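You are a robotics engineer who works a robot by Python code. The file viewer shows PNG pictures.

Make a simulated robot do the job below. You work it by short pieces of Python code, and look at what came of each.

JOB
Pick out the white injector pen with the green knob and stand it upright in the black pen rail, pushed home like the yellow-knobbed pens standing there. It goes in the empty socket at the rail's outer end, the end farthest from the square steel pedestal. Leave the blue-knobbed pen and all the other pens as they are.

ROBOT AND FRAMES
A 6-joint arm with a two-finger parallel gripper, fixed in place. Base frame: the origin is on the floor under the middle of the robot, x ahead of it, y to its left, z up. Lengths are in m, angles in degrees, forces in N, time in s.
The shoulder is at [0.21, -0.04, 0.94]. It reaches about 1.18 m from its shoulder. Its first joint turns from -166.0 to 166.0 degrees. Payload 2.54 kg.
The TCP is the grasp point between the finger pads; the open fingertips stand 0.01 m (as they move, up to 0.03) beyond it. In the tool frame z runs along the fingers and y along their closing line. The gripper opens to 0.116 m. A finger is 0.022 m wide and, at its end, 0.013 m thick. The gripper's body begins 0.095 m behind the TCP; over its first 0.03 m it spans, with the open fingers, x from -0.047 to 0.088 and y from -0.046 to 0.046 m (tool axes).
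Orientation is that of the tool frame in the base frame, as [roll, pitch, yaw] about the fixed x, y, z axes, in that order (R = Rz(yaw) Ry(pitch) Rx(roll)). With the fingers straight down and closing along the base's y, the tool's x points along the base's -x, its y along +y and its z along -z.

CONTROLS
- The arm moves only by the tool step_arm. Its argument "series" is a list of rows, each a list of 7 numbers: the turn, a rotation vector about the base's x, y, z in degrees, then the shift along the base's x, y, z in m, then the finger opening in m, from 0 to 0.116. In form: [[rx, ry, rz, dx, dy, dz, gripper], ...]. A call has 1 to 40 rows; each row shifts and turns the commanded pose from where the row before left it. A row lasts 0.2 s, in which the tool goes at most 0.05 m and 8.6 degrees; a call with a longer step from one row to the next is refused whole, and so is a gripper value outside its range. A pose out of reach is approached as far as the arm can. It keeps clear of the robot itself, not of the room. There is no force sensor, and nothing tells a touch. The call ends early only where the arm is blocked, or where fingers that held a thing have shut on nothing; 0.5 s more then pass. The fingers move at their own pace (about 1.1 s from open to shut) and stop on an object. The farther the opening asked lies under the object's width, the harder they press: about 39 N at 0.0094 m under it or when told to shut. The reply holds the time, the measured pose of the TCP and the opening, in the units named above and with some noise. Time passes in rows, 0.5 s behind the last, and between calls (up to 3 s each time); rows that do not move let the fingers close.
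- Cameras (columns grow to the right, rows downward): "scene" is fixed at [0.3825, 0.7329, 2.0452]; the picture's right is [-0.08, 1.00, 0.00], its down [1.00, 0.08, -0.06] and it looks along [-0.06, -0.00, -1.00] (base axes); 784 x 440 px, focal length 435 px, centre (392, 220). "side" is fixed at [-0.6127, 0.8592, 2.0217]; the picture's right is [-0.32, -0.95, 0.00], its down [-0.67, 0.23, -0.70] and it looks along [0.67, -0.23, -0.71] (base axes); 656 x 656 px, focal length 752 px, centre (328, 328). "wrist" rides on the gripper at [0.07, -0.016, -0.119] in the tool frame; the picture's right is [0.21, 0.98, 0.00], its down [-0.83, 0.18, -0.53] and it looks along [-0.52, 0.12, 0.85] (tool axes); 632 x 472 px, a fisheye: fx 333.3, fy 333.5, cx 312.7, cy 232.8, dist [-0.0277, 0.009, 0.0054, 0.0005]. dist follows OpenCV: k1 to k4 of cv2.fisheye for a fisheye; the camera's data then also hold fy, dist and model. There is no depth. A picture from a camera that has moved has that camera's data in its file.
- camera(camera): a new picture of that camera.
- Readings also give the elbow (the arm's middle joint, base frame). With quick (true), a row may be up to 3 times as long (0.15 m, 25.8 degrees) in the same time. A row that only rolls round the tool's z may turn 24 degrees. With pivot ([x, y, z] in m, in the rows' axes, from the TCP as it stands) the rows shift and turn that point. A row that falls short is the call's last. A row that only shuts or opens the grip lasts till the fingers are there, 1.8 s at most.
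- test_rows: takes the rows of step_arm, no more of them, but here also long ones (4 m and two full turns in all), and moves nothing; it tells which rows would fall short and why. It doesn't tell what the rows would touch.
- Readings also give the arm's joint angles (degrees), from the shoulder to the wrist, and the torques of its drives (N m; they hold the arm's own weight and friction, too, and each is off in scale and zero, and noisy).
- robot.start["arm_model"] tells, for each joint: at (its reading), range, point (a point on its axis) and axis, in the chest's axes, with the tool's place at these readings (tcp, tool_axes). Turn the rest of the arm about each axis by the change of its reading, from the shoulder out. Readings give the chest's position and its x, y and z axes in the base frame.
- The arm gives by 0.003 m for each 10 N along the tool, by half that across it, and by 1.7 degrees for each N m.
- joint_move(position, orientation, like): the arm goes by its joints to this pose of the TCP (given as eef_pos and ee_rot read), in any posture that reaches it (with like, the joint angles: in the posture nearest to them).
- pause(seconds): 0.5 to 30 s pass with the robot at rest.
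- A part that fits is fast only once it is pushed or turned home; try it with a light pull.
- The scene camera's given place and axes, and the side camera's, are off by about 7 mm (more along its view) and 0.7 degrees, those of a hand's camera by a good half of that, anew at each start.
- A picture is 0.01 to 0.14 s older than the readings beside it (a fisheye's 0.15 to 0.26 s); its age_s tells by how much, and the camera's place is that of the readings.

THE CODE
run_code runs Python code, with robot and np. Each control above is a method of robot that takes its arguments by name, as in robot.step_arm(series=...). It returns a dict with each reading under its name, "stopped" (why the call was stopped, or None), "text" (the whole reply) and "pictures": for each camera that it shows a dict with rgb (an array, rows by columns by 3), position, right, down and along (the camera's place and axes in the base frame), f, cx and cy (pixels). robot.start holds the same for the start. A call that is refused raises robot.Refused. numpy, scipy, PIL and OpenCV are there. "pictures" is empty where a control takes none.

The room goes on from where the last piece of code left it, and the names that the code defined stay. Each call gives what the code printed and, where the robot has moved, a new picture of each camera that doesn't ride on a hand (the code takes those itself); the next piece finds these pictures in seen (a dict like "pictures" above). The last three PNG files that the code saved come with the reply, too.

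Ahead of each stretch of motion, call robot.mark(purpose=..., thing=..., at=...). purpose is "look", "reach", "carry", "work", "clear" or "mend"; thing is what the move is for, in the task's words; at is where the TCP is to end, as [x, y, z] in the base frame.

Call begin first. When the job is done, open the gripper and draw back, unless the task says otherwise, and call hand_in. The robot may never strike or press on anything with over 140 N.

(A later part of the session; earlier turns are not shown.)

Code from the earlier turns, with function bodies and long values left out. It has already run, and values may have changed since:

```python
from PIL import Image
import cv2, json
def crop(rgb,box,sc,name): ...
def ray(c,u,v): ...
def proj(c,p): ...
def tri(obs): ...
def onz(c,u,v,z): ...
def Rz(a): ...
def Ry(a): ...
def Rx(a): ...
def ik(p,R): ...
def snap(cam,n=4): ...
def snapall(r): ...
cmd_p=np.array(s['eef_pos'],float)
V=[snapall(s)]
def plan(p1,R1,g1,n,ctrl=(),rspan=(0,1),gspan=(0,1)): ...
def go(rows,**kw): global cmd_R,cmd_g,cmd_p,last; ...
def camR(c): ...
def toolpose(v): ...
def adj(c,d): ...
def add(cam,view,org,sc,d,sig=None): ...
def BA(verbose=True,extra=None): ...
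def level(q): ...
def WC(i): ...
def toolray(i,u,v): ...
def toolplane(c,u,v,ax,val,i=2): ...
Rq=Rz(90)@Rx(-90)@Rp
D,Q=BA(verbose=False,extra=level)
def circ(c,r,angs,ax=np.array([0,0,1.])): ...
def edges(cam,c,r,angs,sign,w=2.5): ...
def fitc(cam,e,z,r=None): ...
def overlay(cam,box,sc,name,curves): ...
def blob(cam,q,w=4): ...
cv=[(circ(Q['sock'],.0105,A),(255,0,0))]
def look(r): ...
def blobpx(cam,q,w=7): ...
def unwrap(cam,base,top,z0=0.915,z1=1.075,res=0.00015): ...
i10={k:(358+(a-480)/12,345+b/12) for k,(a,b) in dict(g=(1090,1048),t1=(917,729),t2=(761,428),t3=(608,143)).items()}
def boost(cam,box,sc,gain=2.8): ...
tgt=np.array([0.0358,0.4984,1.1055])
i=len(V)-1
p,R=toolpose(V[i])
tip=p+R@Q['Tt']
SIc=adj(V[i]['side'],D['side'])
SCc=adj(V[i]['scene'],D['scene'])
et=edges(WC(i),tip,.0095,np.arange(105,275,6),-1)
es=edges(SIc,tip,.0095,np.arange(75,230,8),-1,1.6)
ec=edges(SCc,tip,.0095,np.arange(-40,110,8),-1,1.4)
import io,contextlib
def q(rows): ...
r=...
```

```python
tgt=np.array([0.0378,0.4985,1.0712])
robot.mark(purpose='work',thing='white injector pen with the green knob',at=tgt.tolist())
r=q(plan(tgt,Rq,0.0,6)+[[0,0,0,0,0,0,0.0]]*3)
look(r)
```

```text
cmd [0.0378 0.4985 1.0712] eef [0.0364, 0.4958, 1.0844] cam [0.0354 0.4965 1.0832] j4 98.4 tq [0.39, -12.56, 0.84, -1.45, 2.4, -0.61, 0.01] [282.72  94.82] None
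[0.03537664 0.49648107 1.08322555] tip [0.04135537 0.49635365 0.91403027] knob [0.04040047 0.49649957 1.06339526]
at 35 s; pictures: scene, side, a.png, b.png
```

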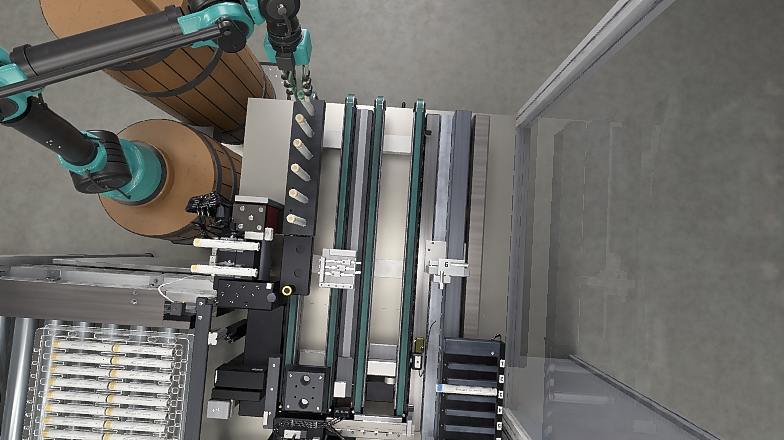

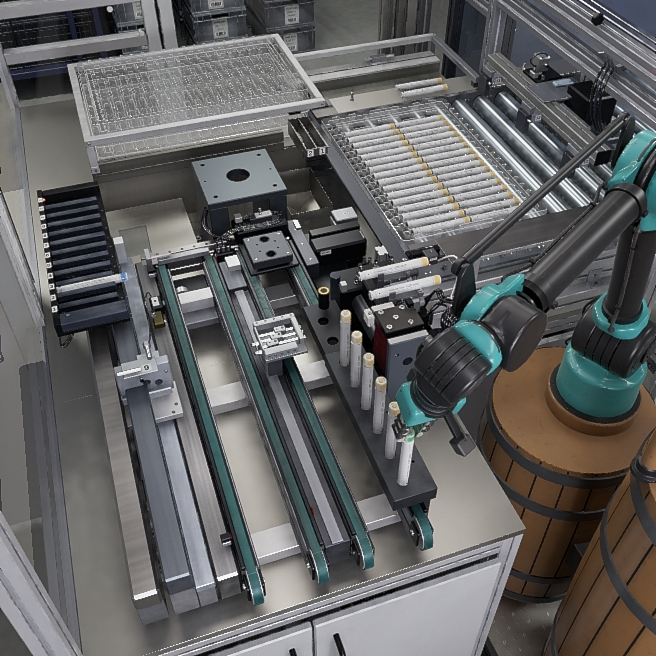

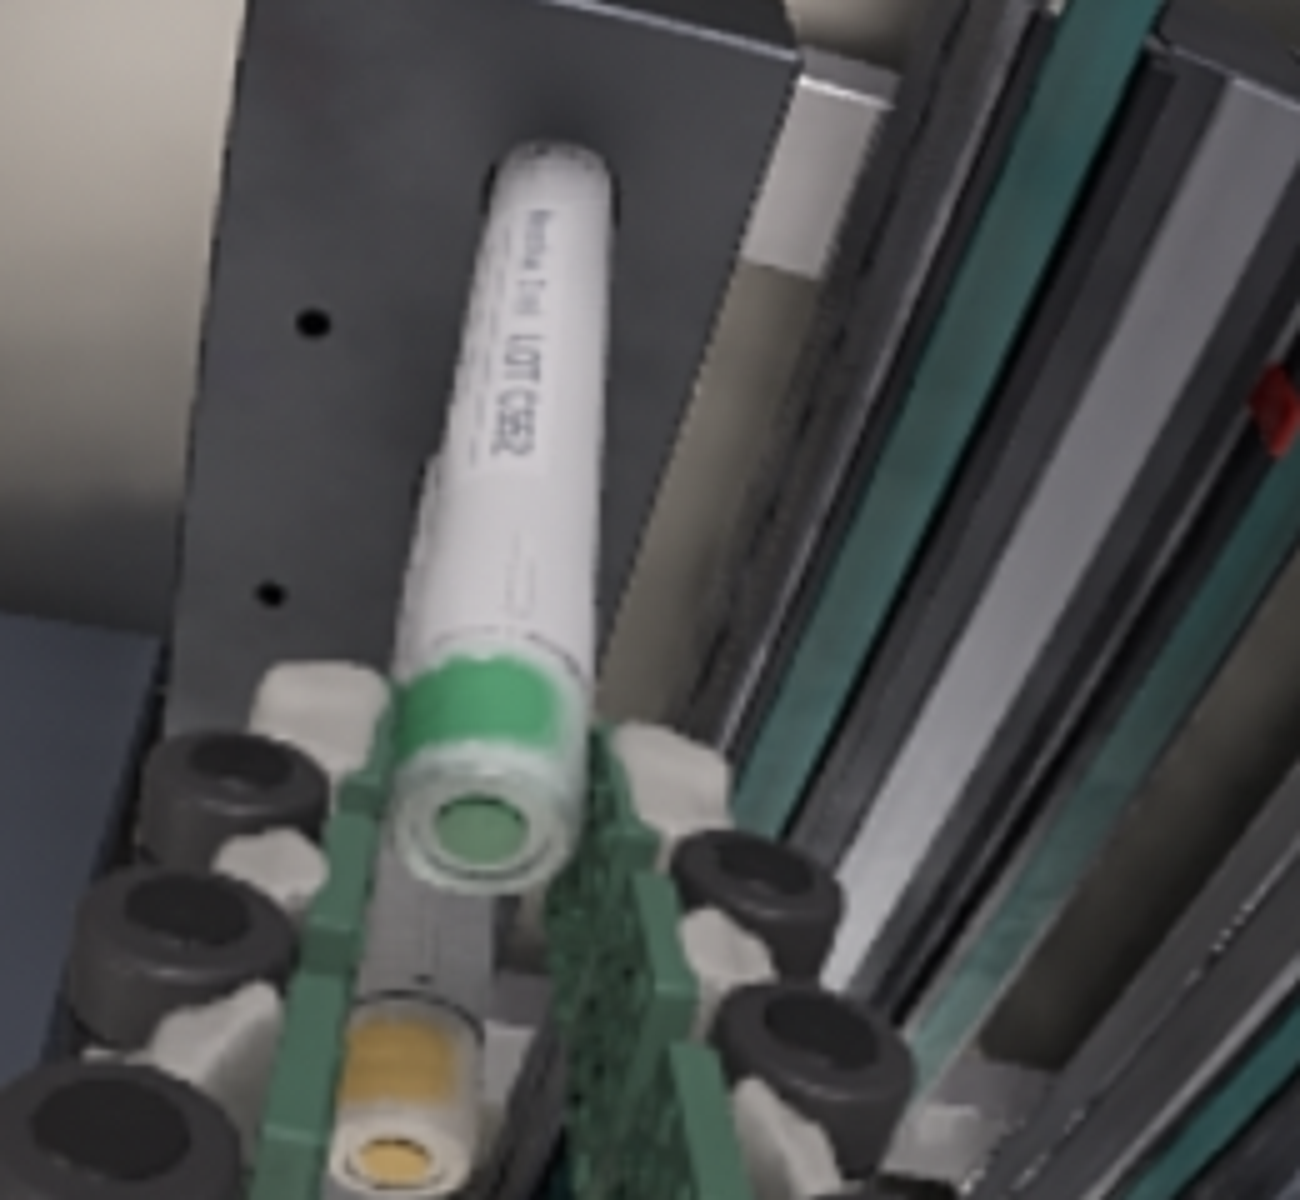

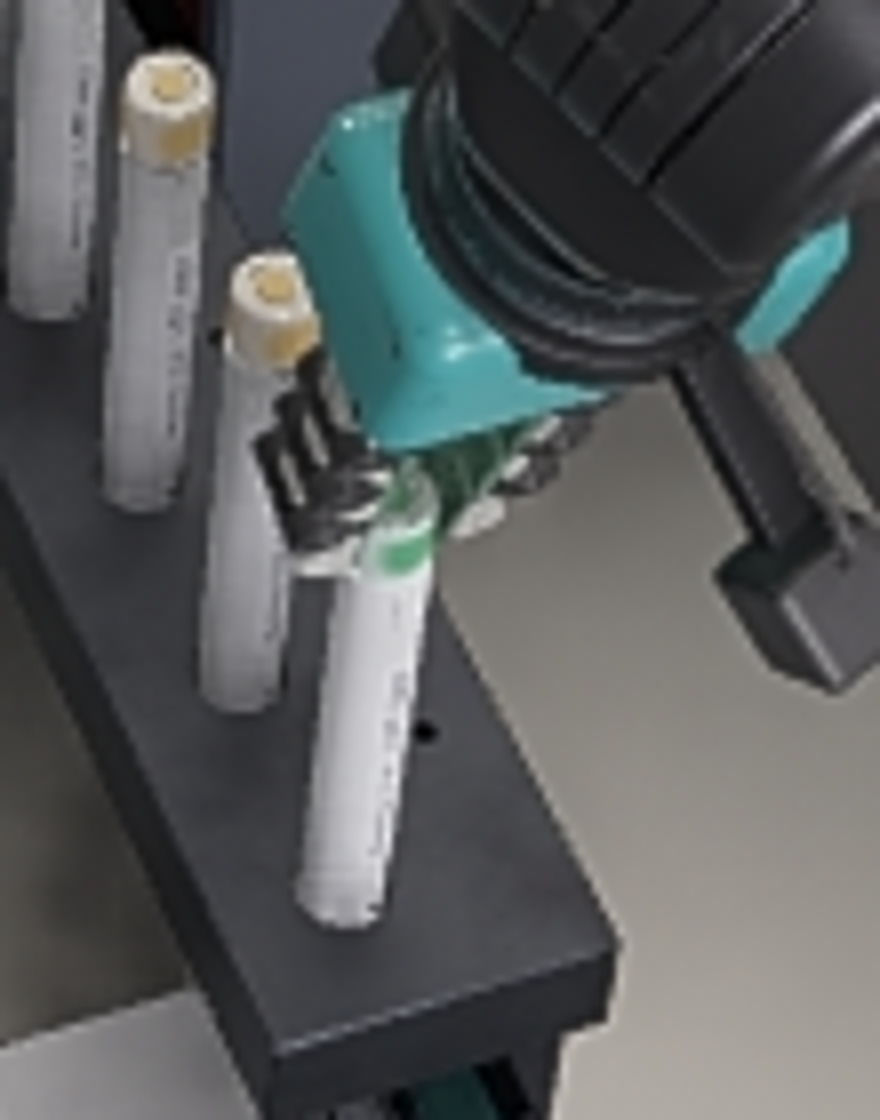

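```python
Rn=Rx(-0.45)@Ry(-0.4)@Rq
robot.mark(purpose='work',thing='white injector pen with the green knob',at=[0.0353,0.4982,1.085])
r=q(plan([0.0353,0.4982,1.0838],Rn,0.0,6))
r=q(plan([0.0353,0.4982,1.085],Rn,0.0,1)+[[0,0,0,0,0,0,0.0]])
look(r)
```

```text
cmd [0.0353 0.4982 1.0838] eef [0.0351, 0.4962, 1.0851] cam [0.0353 0.496  1.084 ] j4 98.2 tq [-0.3, -15.5, 0.38, -14.23, -0.62, 0.27, 0.08] [282.81  94.79] None
cmd [0.0353 0.4982 1.085 ] eef [0.0341, 0.4965, 1.087] cam [0.0346 0.4968 1.0849] j4 98.0 tq [0.64, -15.64, -0.06, -13.83, -0.6, 0.34, 0.07] [283.53  95.25] None
[0.03464191 0.49678257 1.08490171] tip [0.04037047 0.49484382 0.91570883] knob [0.0396364  0.49659026 1.06506494]
at 37 s; pictures: scene, side, a.png, b.png
```

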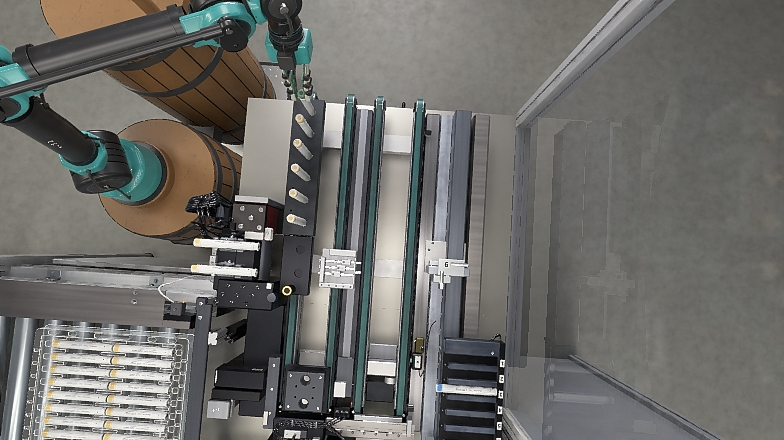

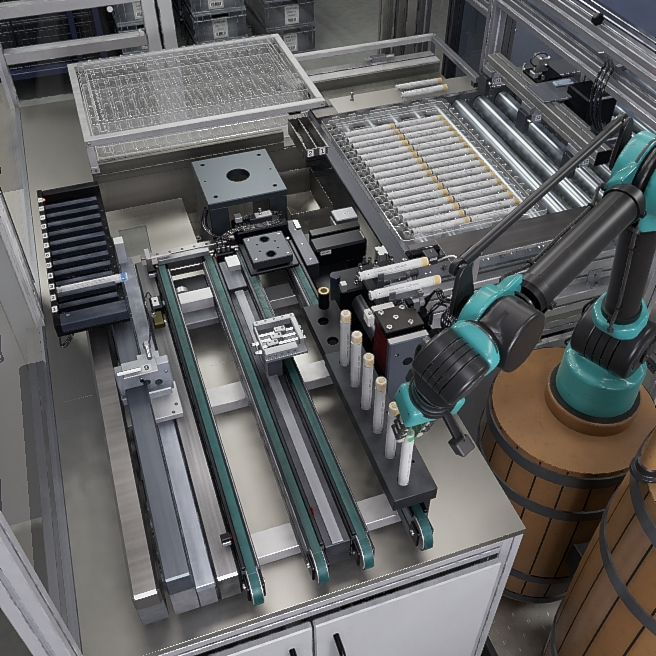

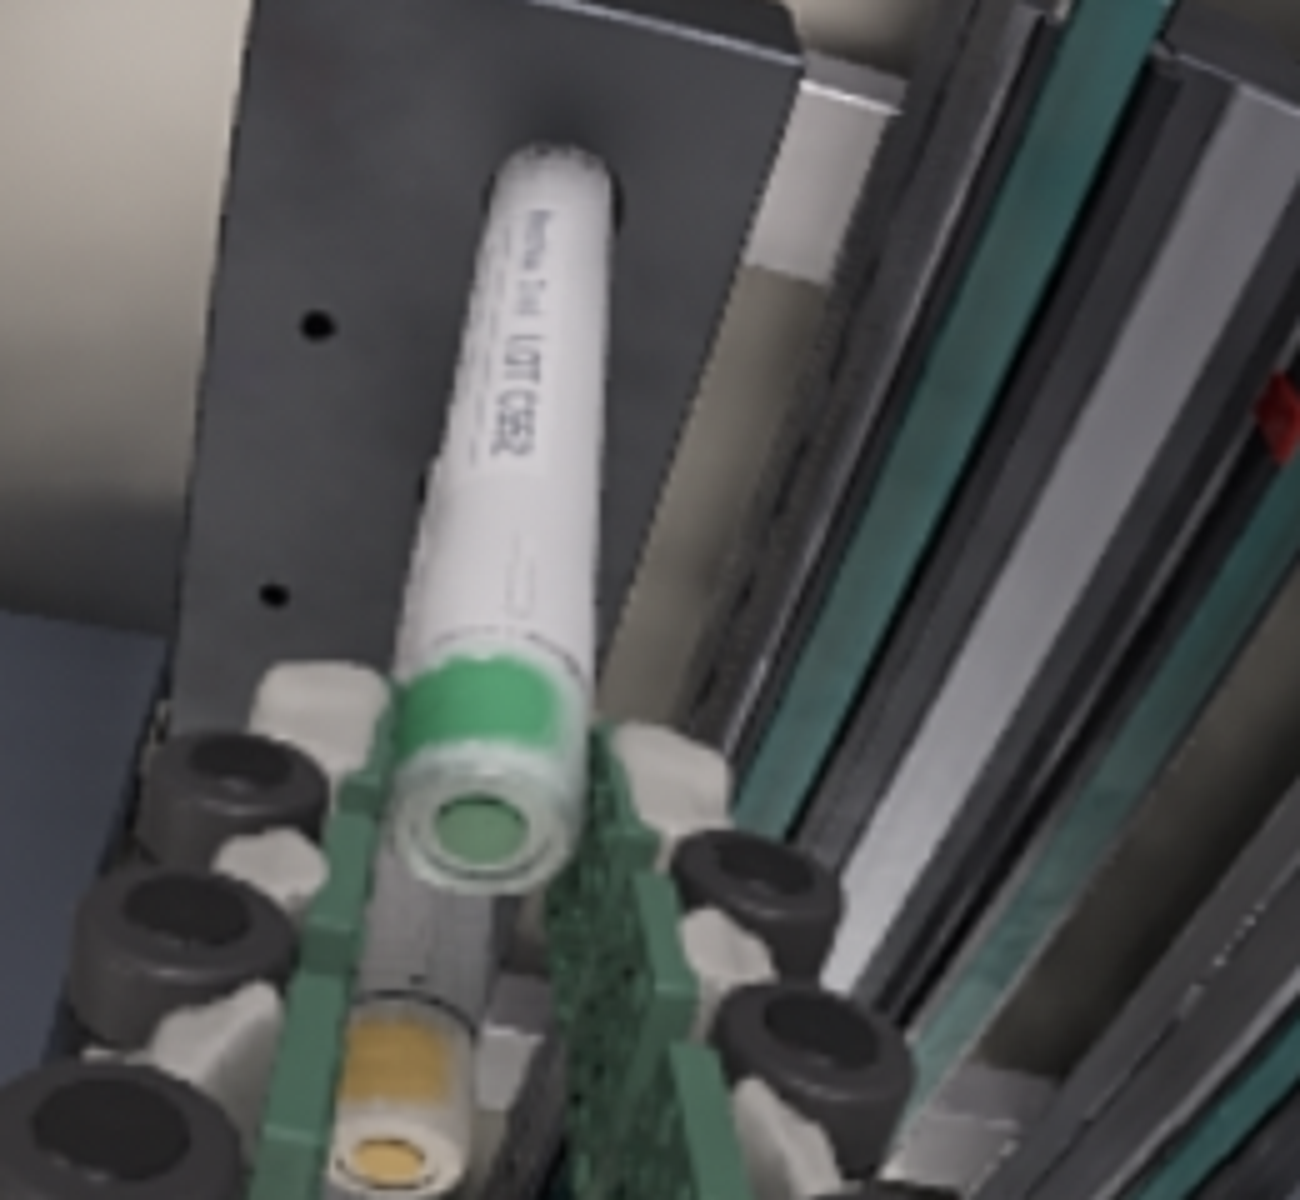

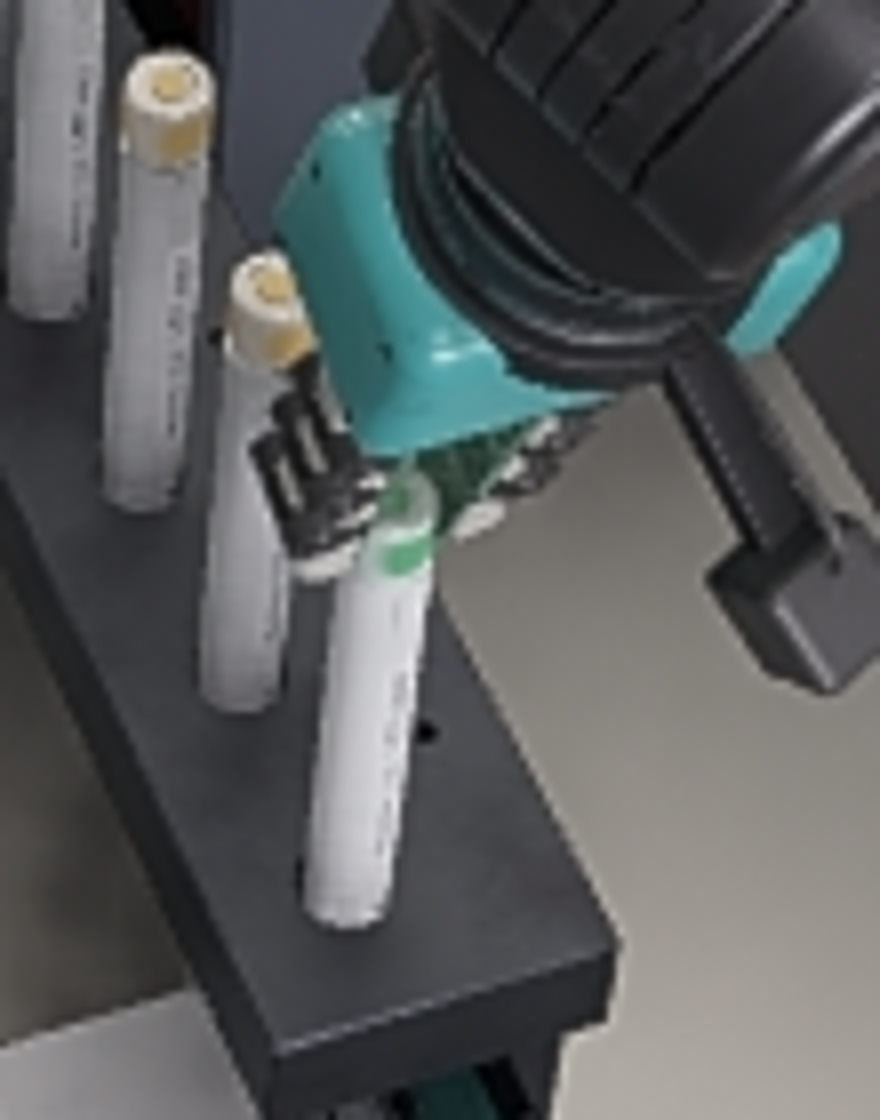

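```python
tgt=np.array([0.0357,0.4989,1.1045])
robot.mark(purpose='work',thing='white injector pen with the green knob',at=tgt.tolist())
r=q(plan(tgt,Rn,0.0,5)+[[0,0,0,0,0,0,0.0]])
V.append(snapall(r)); i=len(V)-1
p,R=toolpose(V[i]); tip=np.array([0.0403,0.4972,0.9362]); print(p)
SIc=adj(V[i]['side'],D['side']); SCc=adj(V[i]['scene'],D['scene'])
et=edges(WC(i),tip,.0095,np.arange(105,275,6),-1); es=edges(SIc,tip,.0095,np.arange(75,230,8),-1,1.6); ec=edges(SCc,tip,.0095,np.arange(-40,110,8),-1,1.4)
for dz in (0,.002):
    print(dz,'tip w',fitc(WC(i),et,tip[2]+dz),'side',fitc(SIc,es,tip[2]+dz),'scene',fitc(SCc,ec,tip[2]+dz,.0091))
for k in (6,7,i): print(k,blob(WC(k),Q['h1'],7),blob(WC(k),Q['h2'],7))
overlay(WC(i),(305,30,355,85),18,'a.png',[]); overlay(SIc,(385,450,425,495),20,'b.png',cv)
```

```text
cmd [0.0357 0.4989 1.1045] eef [0.0358, 0.4975, 1.1057] cam [0.0345 0.4979 1.1055] j4 95.2 tq [0.28, -14.96, 0.53, -13.8, -0.49, 0.3, 0.03] [287.18  84.83] None
[0.03450261 0.4979172  1.10545964]
0 tip w (array([0.03966, 0.4971 , 0.0095 ]), np.float64(0.00012)) side (array([0.0406 , 0.49645, 0.00938]), np.float64(0.0001)) scene (array([0.03952, 0.496  , 0.01   ]), np.float64(0.00014))
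0.002 tip w (array([0.0388 , 0.49701, 0.00943]), np.float64(0.00012)) side (array([0.0394 , 0.49712, 0.00936]), np.float64(0.0001)) scene (array([0.04012, 0.49642, 0.01   ]), np.float64(0.00014))
6 [0.07059 0.46489 0.93251] [0.12889 0.46477 0.93251]
7 [0.06998 0.46489 0.93251] [0.12844 0.46481 0.93251]
16 [0.06995 0.46506 0.93251] [0.12881 0.46475 0.93251]
at 38 s; pictures: scene, side, a.png, b.png
```

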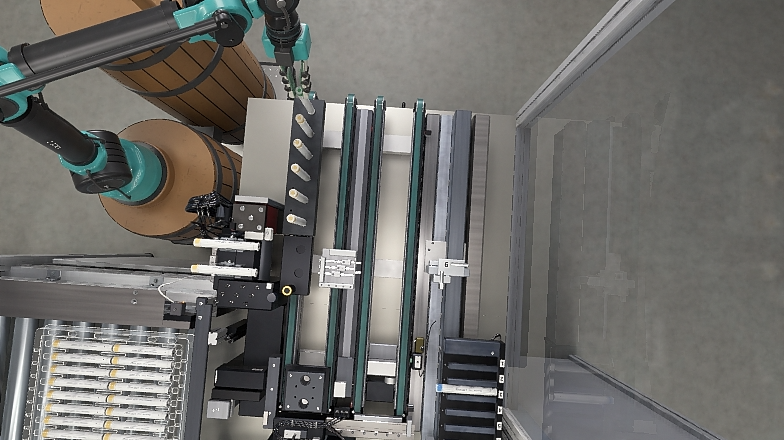

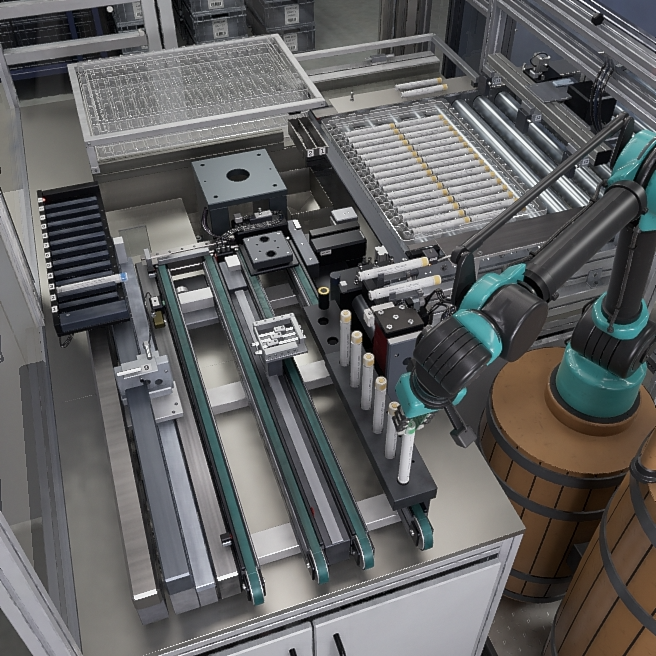

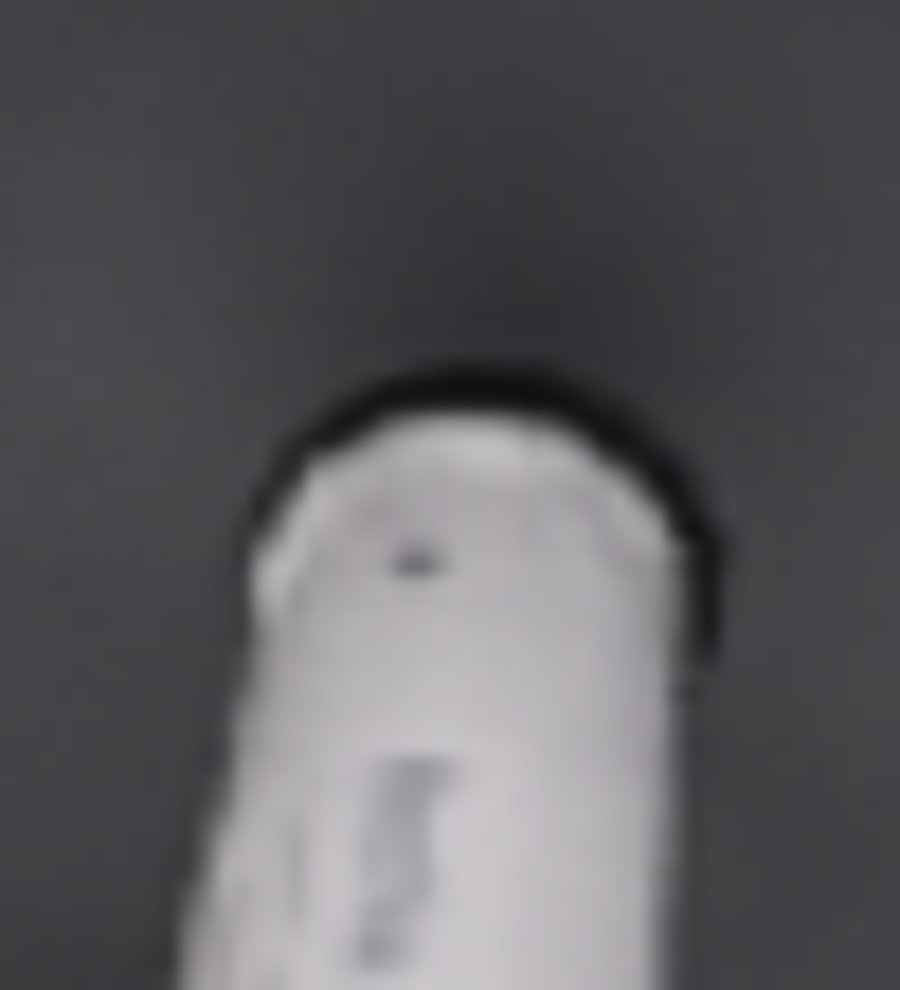

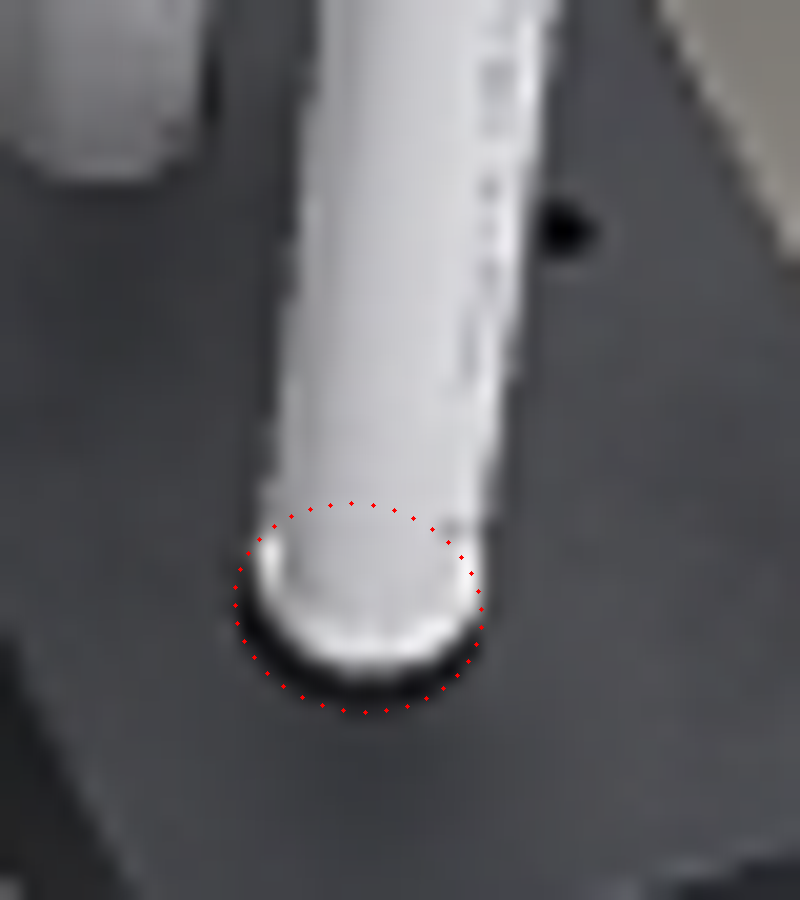

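```python
robot.mark(purpose='work',thing='white injector pen with the green knob',at=[0.0372,0.5,1.075])
rows=[[0,0,0,0.0002,0.0003,-0.0015,0]]+[[0,0,0,0,0,-d,0] for d in (0.003,0.004,0.0045,0.0045,0.003)]+[[0,0,0,0.0013*f,0.0008*f,-0.009*f,0] for f in (0.3,0.3,0.25,0.15)]+[[0,0,0,0,0,0,0]]*3
r=q(rows)
look(r)
```

```text
cmd [0.0372 0.5    1.075 ] eef [0.0369, 0.4975, 1.0846] cam [0.0363 0.4984 1.0845] j4 98.2 tq [0.77, -13.59, 0.27, -4.92, 1.2, -0.35, 0.12] [282.04  93.97] None
[0.03626376 0.49841531 1.08448606] tip [0.04206097 0.49694917 0.91529077] knob [0.04126626 0.49828209 1.06465083]
at 41 s; pictures: scene, side, a.png, b.png
```

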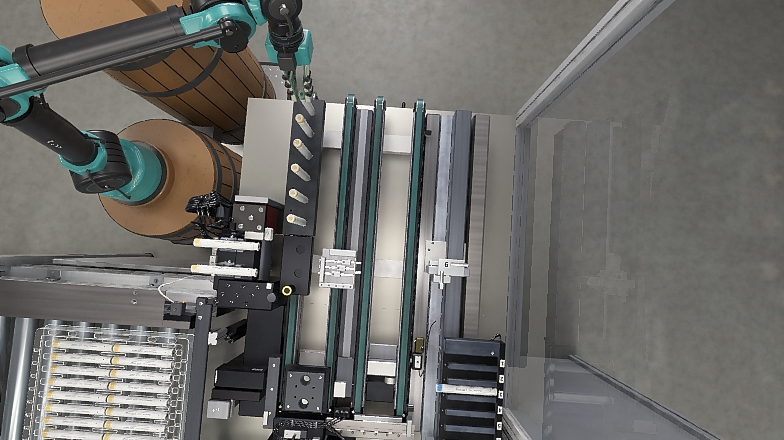

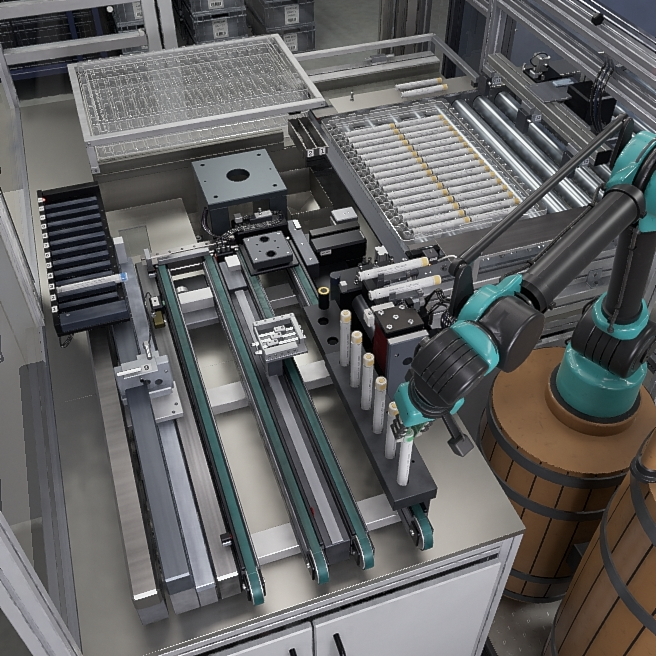

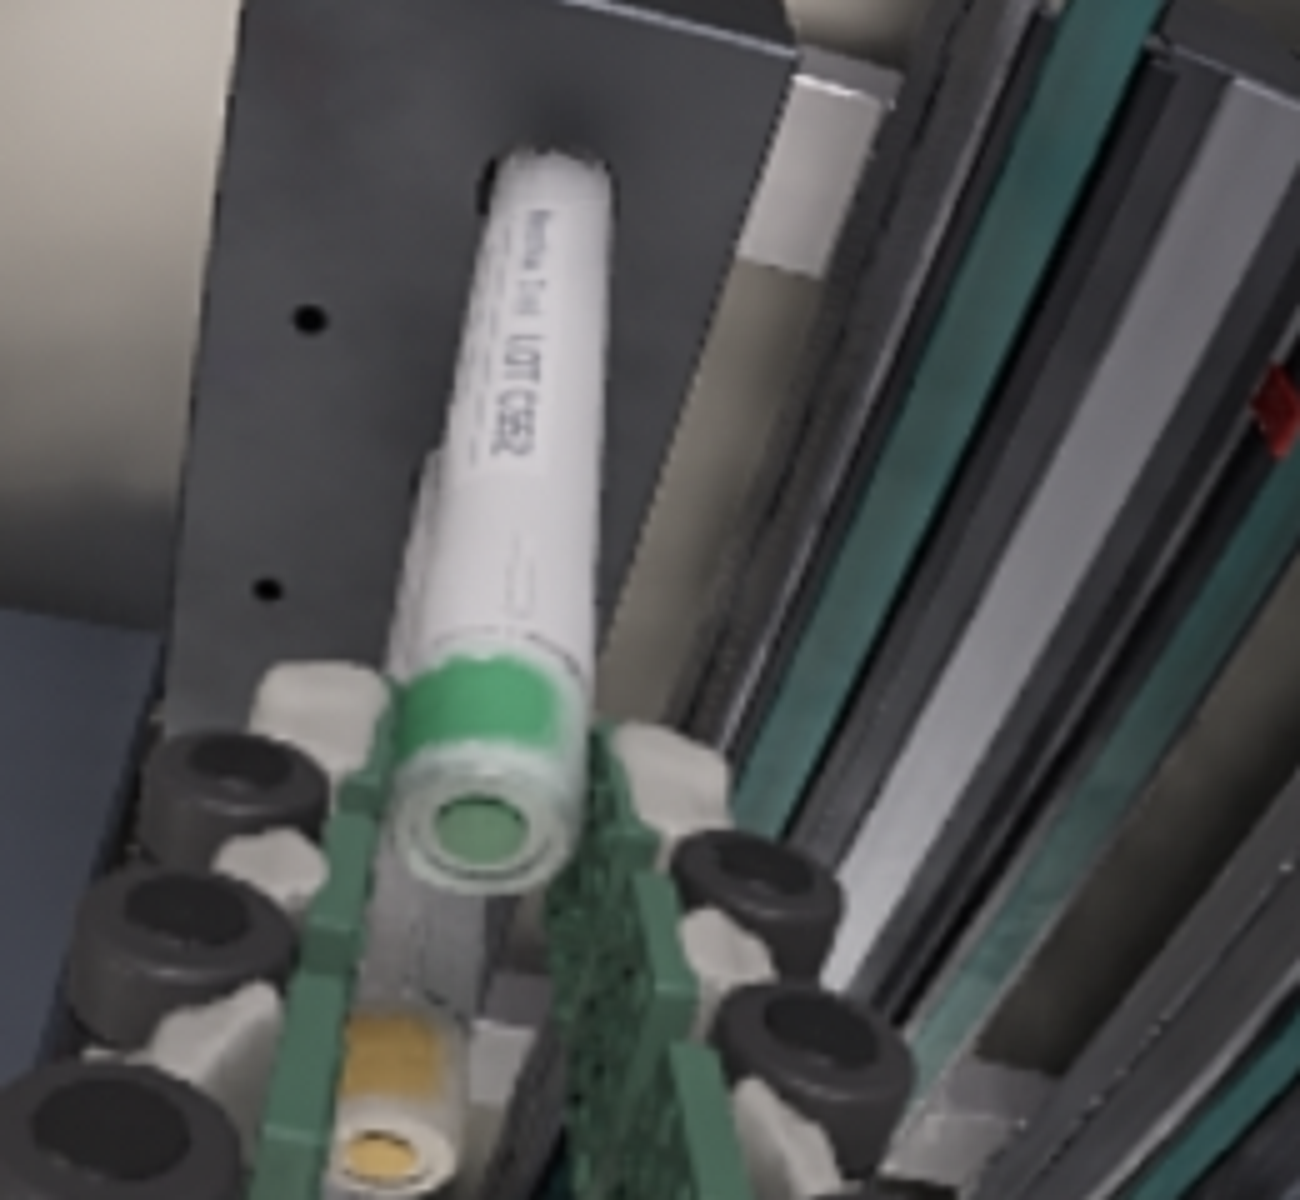

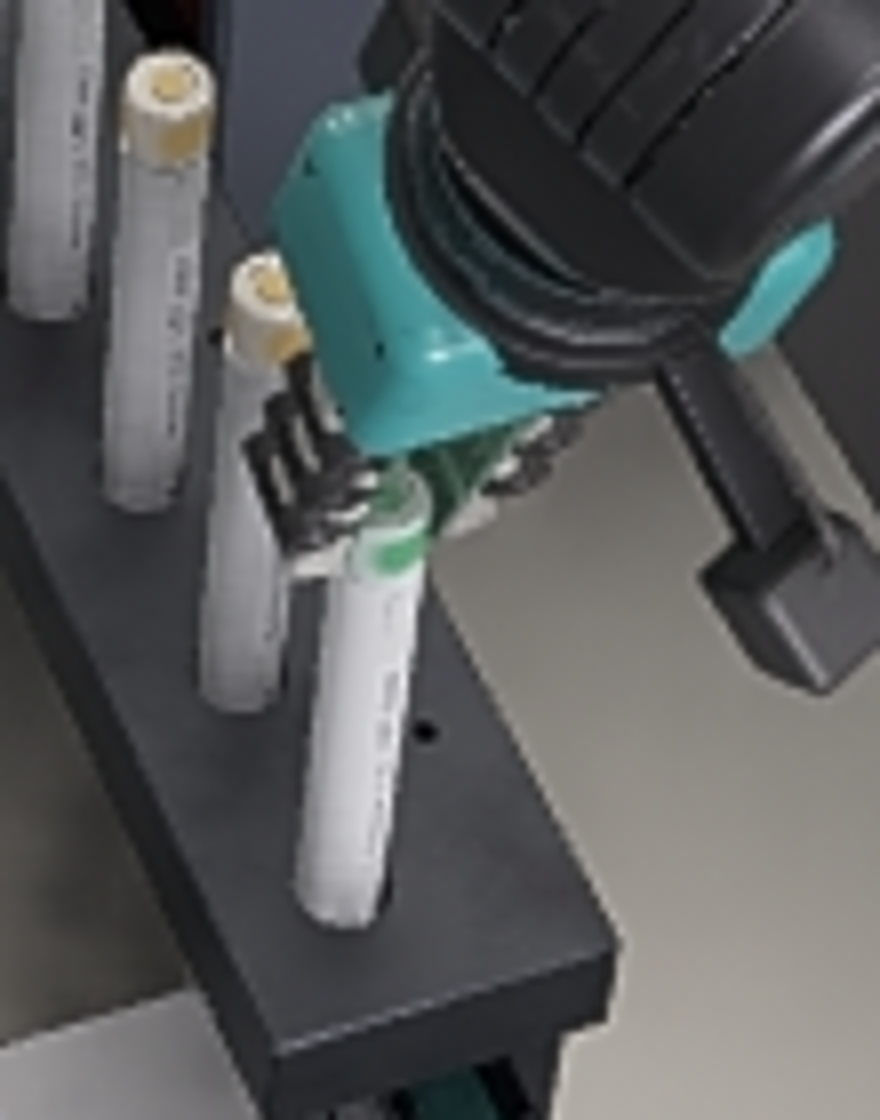

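```python
end=np.array([-0.005,0.499,1.175])
robot.mark(purpose='clear',thing='white injector pen with the green knob',at=end.tolist())
r=go(plan([0.0361,0.4993,1.0822],Rn,0.0,4)+[[0,0,0,0,0,0,0.06]])
if r['grip_width']>0.04 and not r['stopped']:
    r=go(plan(end,Rn,0.116,8,gspan=(0,0.6)))
```

```text
time: 42.5
eef_pos: [0.0359, 0.4975, 1.0822]
ee_rot: [-179.7, 20.2, -180.0]
grip_width: 0.0596
joint angles: [-115.7, 13.9, 0.0, 98.5, -18.2, 98.9, 114.3]
joint torques: [0.33, -15.5, 0.27, -13.24, -0.44, 0.22, 0.11]
elbow: [0.1638, 0.0571, 1.3734]
joints allow a turn about the tool's z of: [50.0, -280.0]
chest position: [0.211, 0.0008, 0.9392]
chest axes: [[1.0, 0.0, -0.0003], [0.0, 1.0, -0.0011], [0.0003, 0.0011, 1.0]]
cmd [0.0361 0.4993 1.0822] [-179.52   20.4  -179.83]
time: 44.4
eef_pos: [-0.0045, 0.4963, 1.1756]
ee_rot: [-179.3, 20.5, -179.8]
grip_width: 0.1159
joint angles: [-119.2, 16.3, 0.0, 84.3, -17.8, 100.4, 117.7]
joint torques: [-0.05, -15.62, 0.66, -13.57, -0.52, 0.3, 0.08]
elbow: [0.1472, 0.0687, 1.3671]
joints allow a turn about the tool's z of: [50.0, -290.0]
chest position: [0.211, 0.0009, 0.9393]
chest axes: [[1.0, 0.0, -0.0002], [0.0, 1.0, -0.0012], [0.0002, 0.0012, 1.0]]
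cmd [-0.005  0.499  1.175] [-179.52   20.4  -179.83]
at 44 s; pictures: scene, side
```

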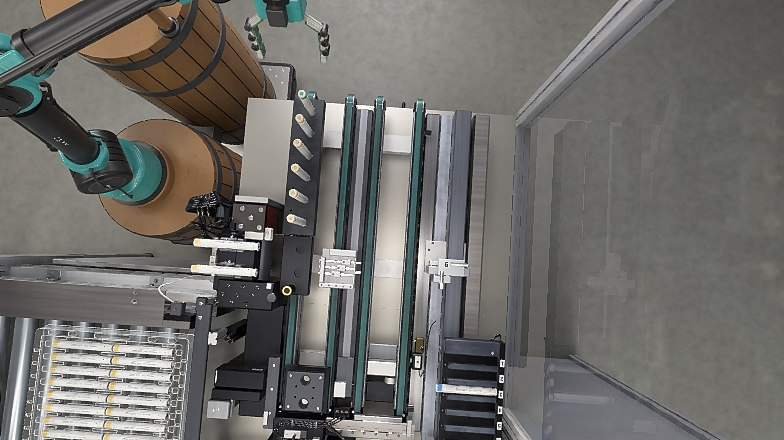

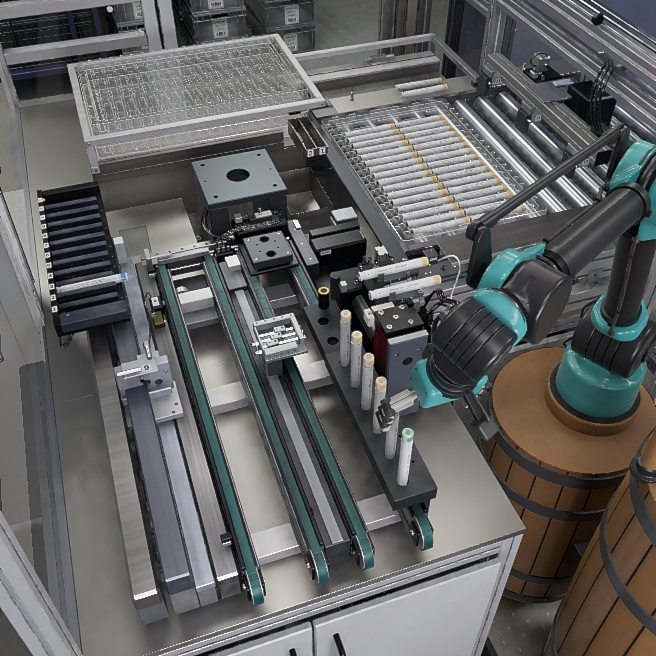

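```python
V.append(snapall(r)); i=len(V)-1
SIc=adj(V[i]['side'],D['side']); SCc=adj(V[i]['scene'],D['scene'])
a=Image.fromarray(V[i]['scene']['rgb']).crop((282,80,322,180)).resize((480,1200),Image.BICUBIC)
b=Image.fromarray(V[i]['side']['rgb']).crop((350,345,440,495)).resize((720,1200),Image.BICUBIC)
Image.fromarray(np.hstack([a,b])).save('a.png')
crop(V[i]['wrist']['rgb'],(220,0,440,300),4,'b.png')
def dif(k):
    x=cv2.GaussianBlur(V[0][k]['rgb'].astype(float),(0,0),1); y=cv2.GaussianBlur(V[i][k]['rgb'].astype(float),(0,0),1)
    return np.clip(np.abs(x-y*np.median(x/(y+1e-3)))*3,0,255).astype(np.uint8)
Image.fromarray(np.hstack([np.pad(dif('scene'),((0,216),(0,0),(0,0))),dif('side')])).save('c.png')
```

```text
at 44 s; pictures: a.png, b.png, c.png
```

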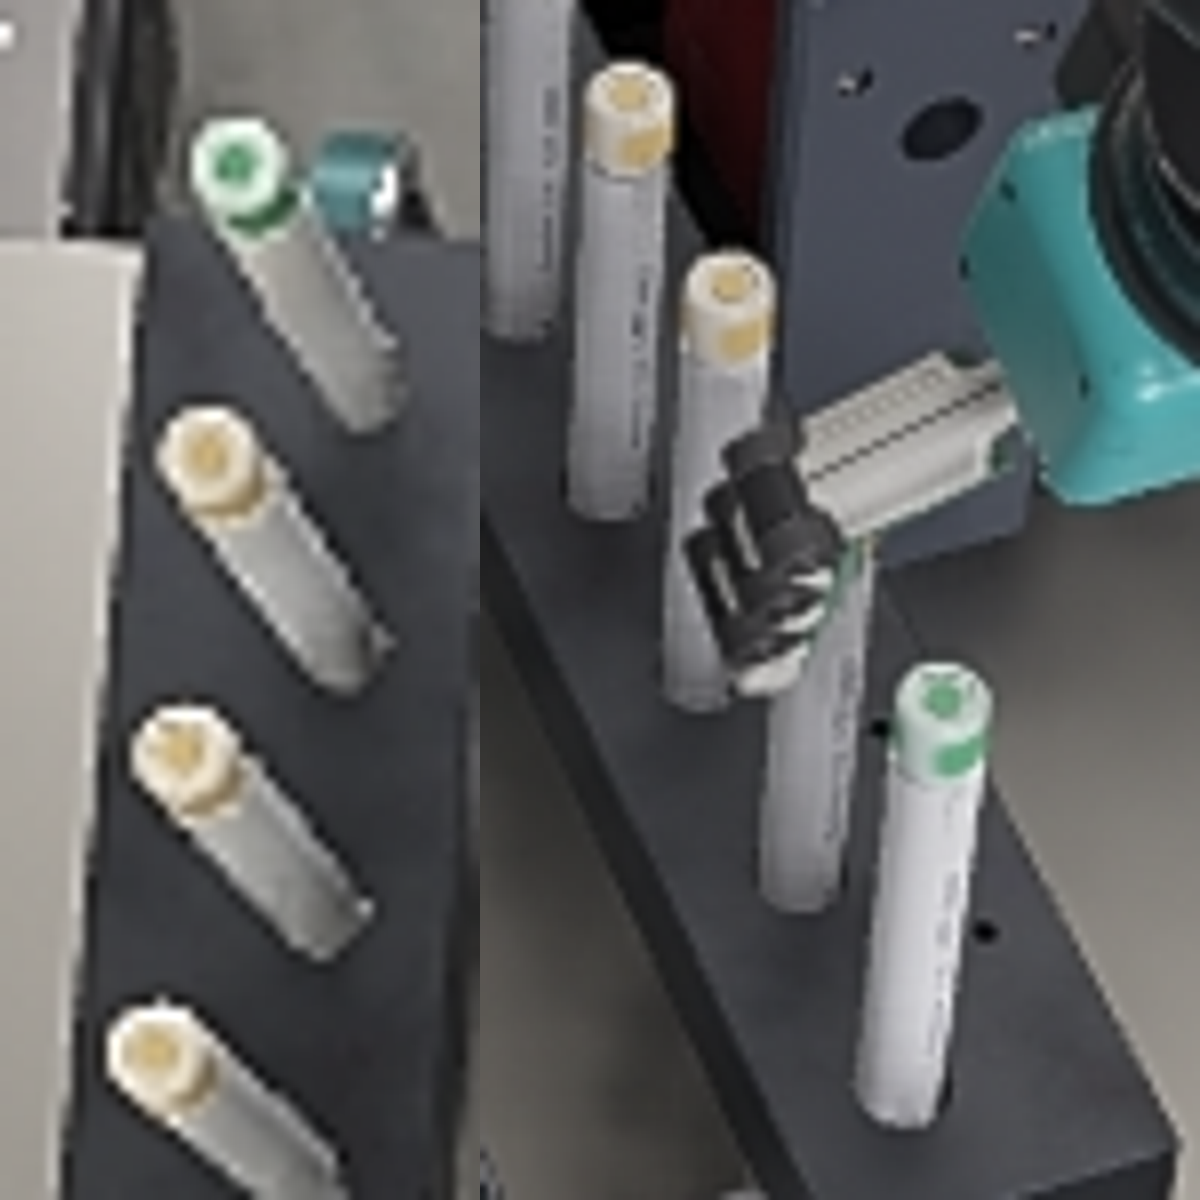

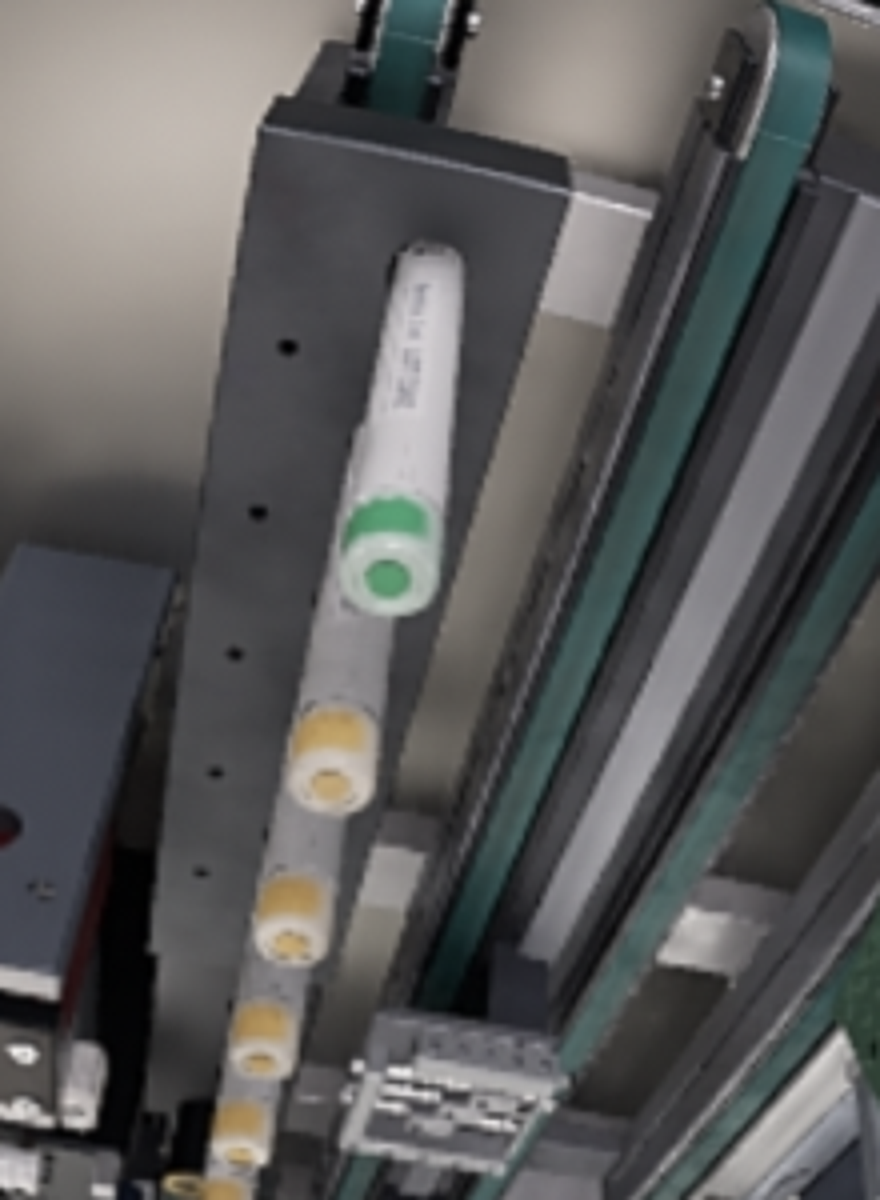

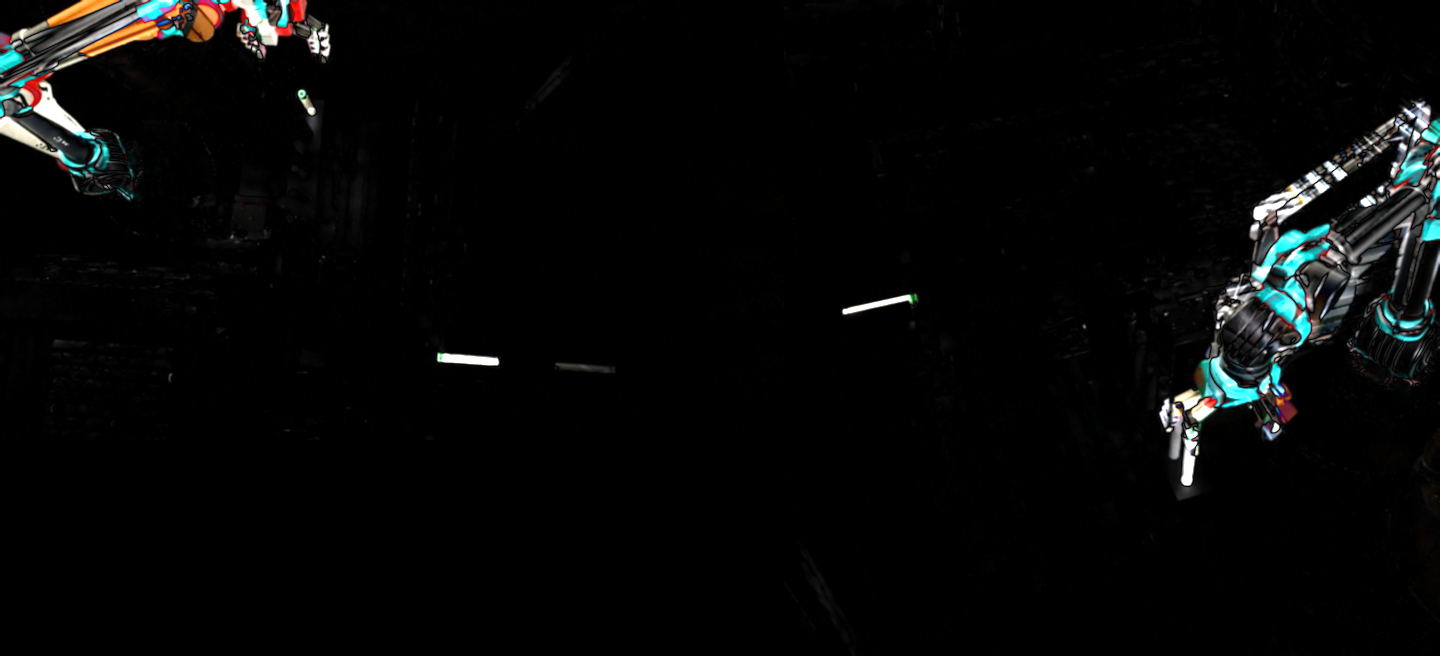

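```python
for k,(sc_,si_,w_) in dict(green=((235,165),(943,699),(388,579)),y2=((181,754),(729,286),(291,944)),y3=((157,1053),(628,96),(261,1063))).items():
    print(k,tri([(SCc,282+sc_[0]/12,80+sc_[1]/12),(SIc,350+(si_[0]-480)/8,345+si_[1]/8),(WC(i),220+w_[0]/4,w_[1]/4)]),tri([(SCc,282+sc_[0]/12,80+sc_[1]/12),(SIc,350+(si_[0]-480)/8,345+si_[1]/8)])[0])
print('y1',tri([(SCc,282+208/12,80+457/12),(SIc,*i10['t1']),(WC(i),220+329/4,785/4)]))
```

```text
green (array([0.0401, 0.4986, 1.0649]), [array([0.3, 0. ]), array([0.2, 0.4]), array([-0.8,  0.9])]) [0.0405 0.4985 1.0656]
y2 (array([0.1552, 0.498 , 1.0653]), [array([0.1, 0.1]), array([0.2, 0. ]), array([0.1, 0.1])]) [0.1551 0.4981 1.0655]
y3 (array([0.2129, 0.4981, 1.0658]), [array([-0.1,  0.1]), array([ 0.3, -0. ]), array([0.6, 0. ])]) [0.2128 0.4986 1.0661]
y1 (array([0.0974, 0.4978, 1.0648]), [array([0. , 0.1]), array([0.2, 0.3]), array([-0. ,  0.6])])
at 44 s; pictures: none, as the robot has not moved
```

Request:
hand_in()

```text
Handed in.
```

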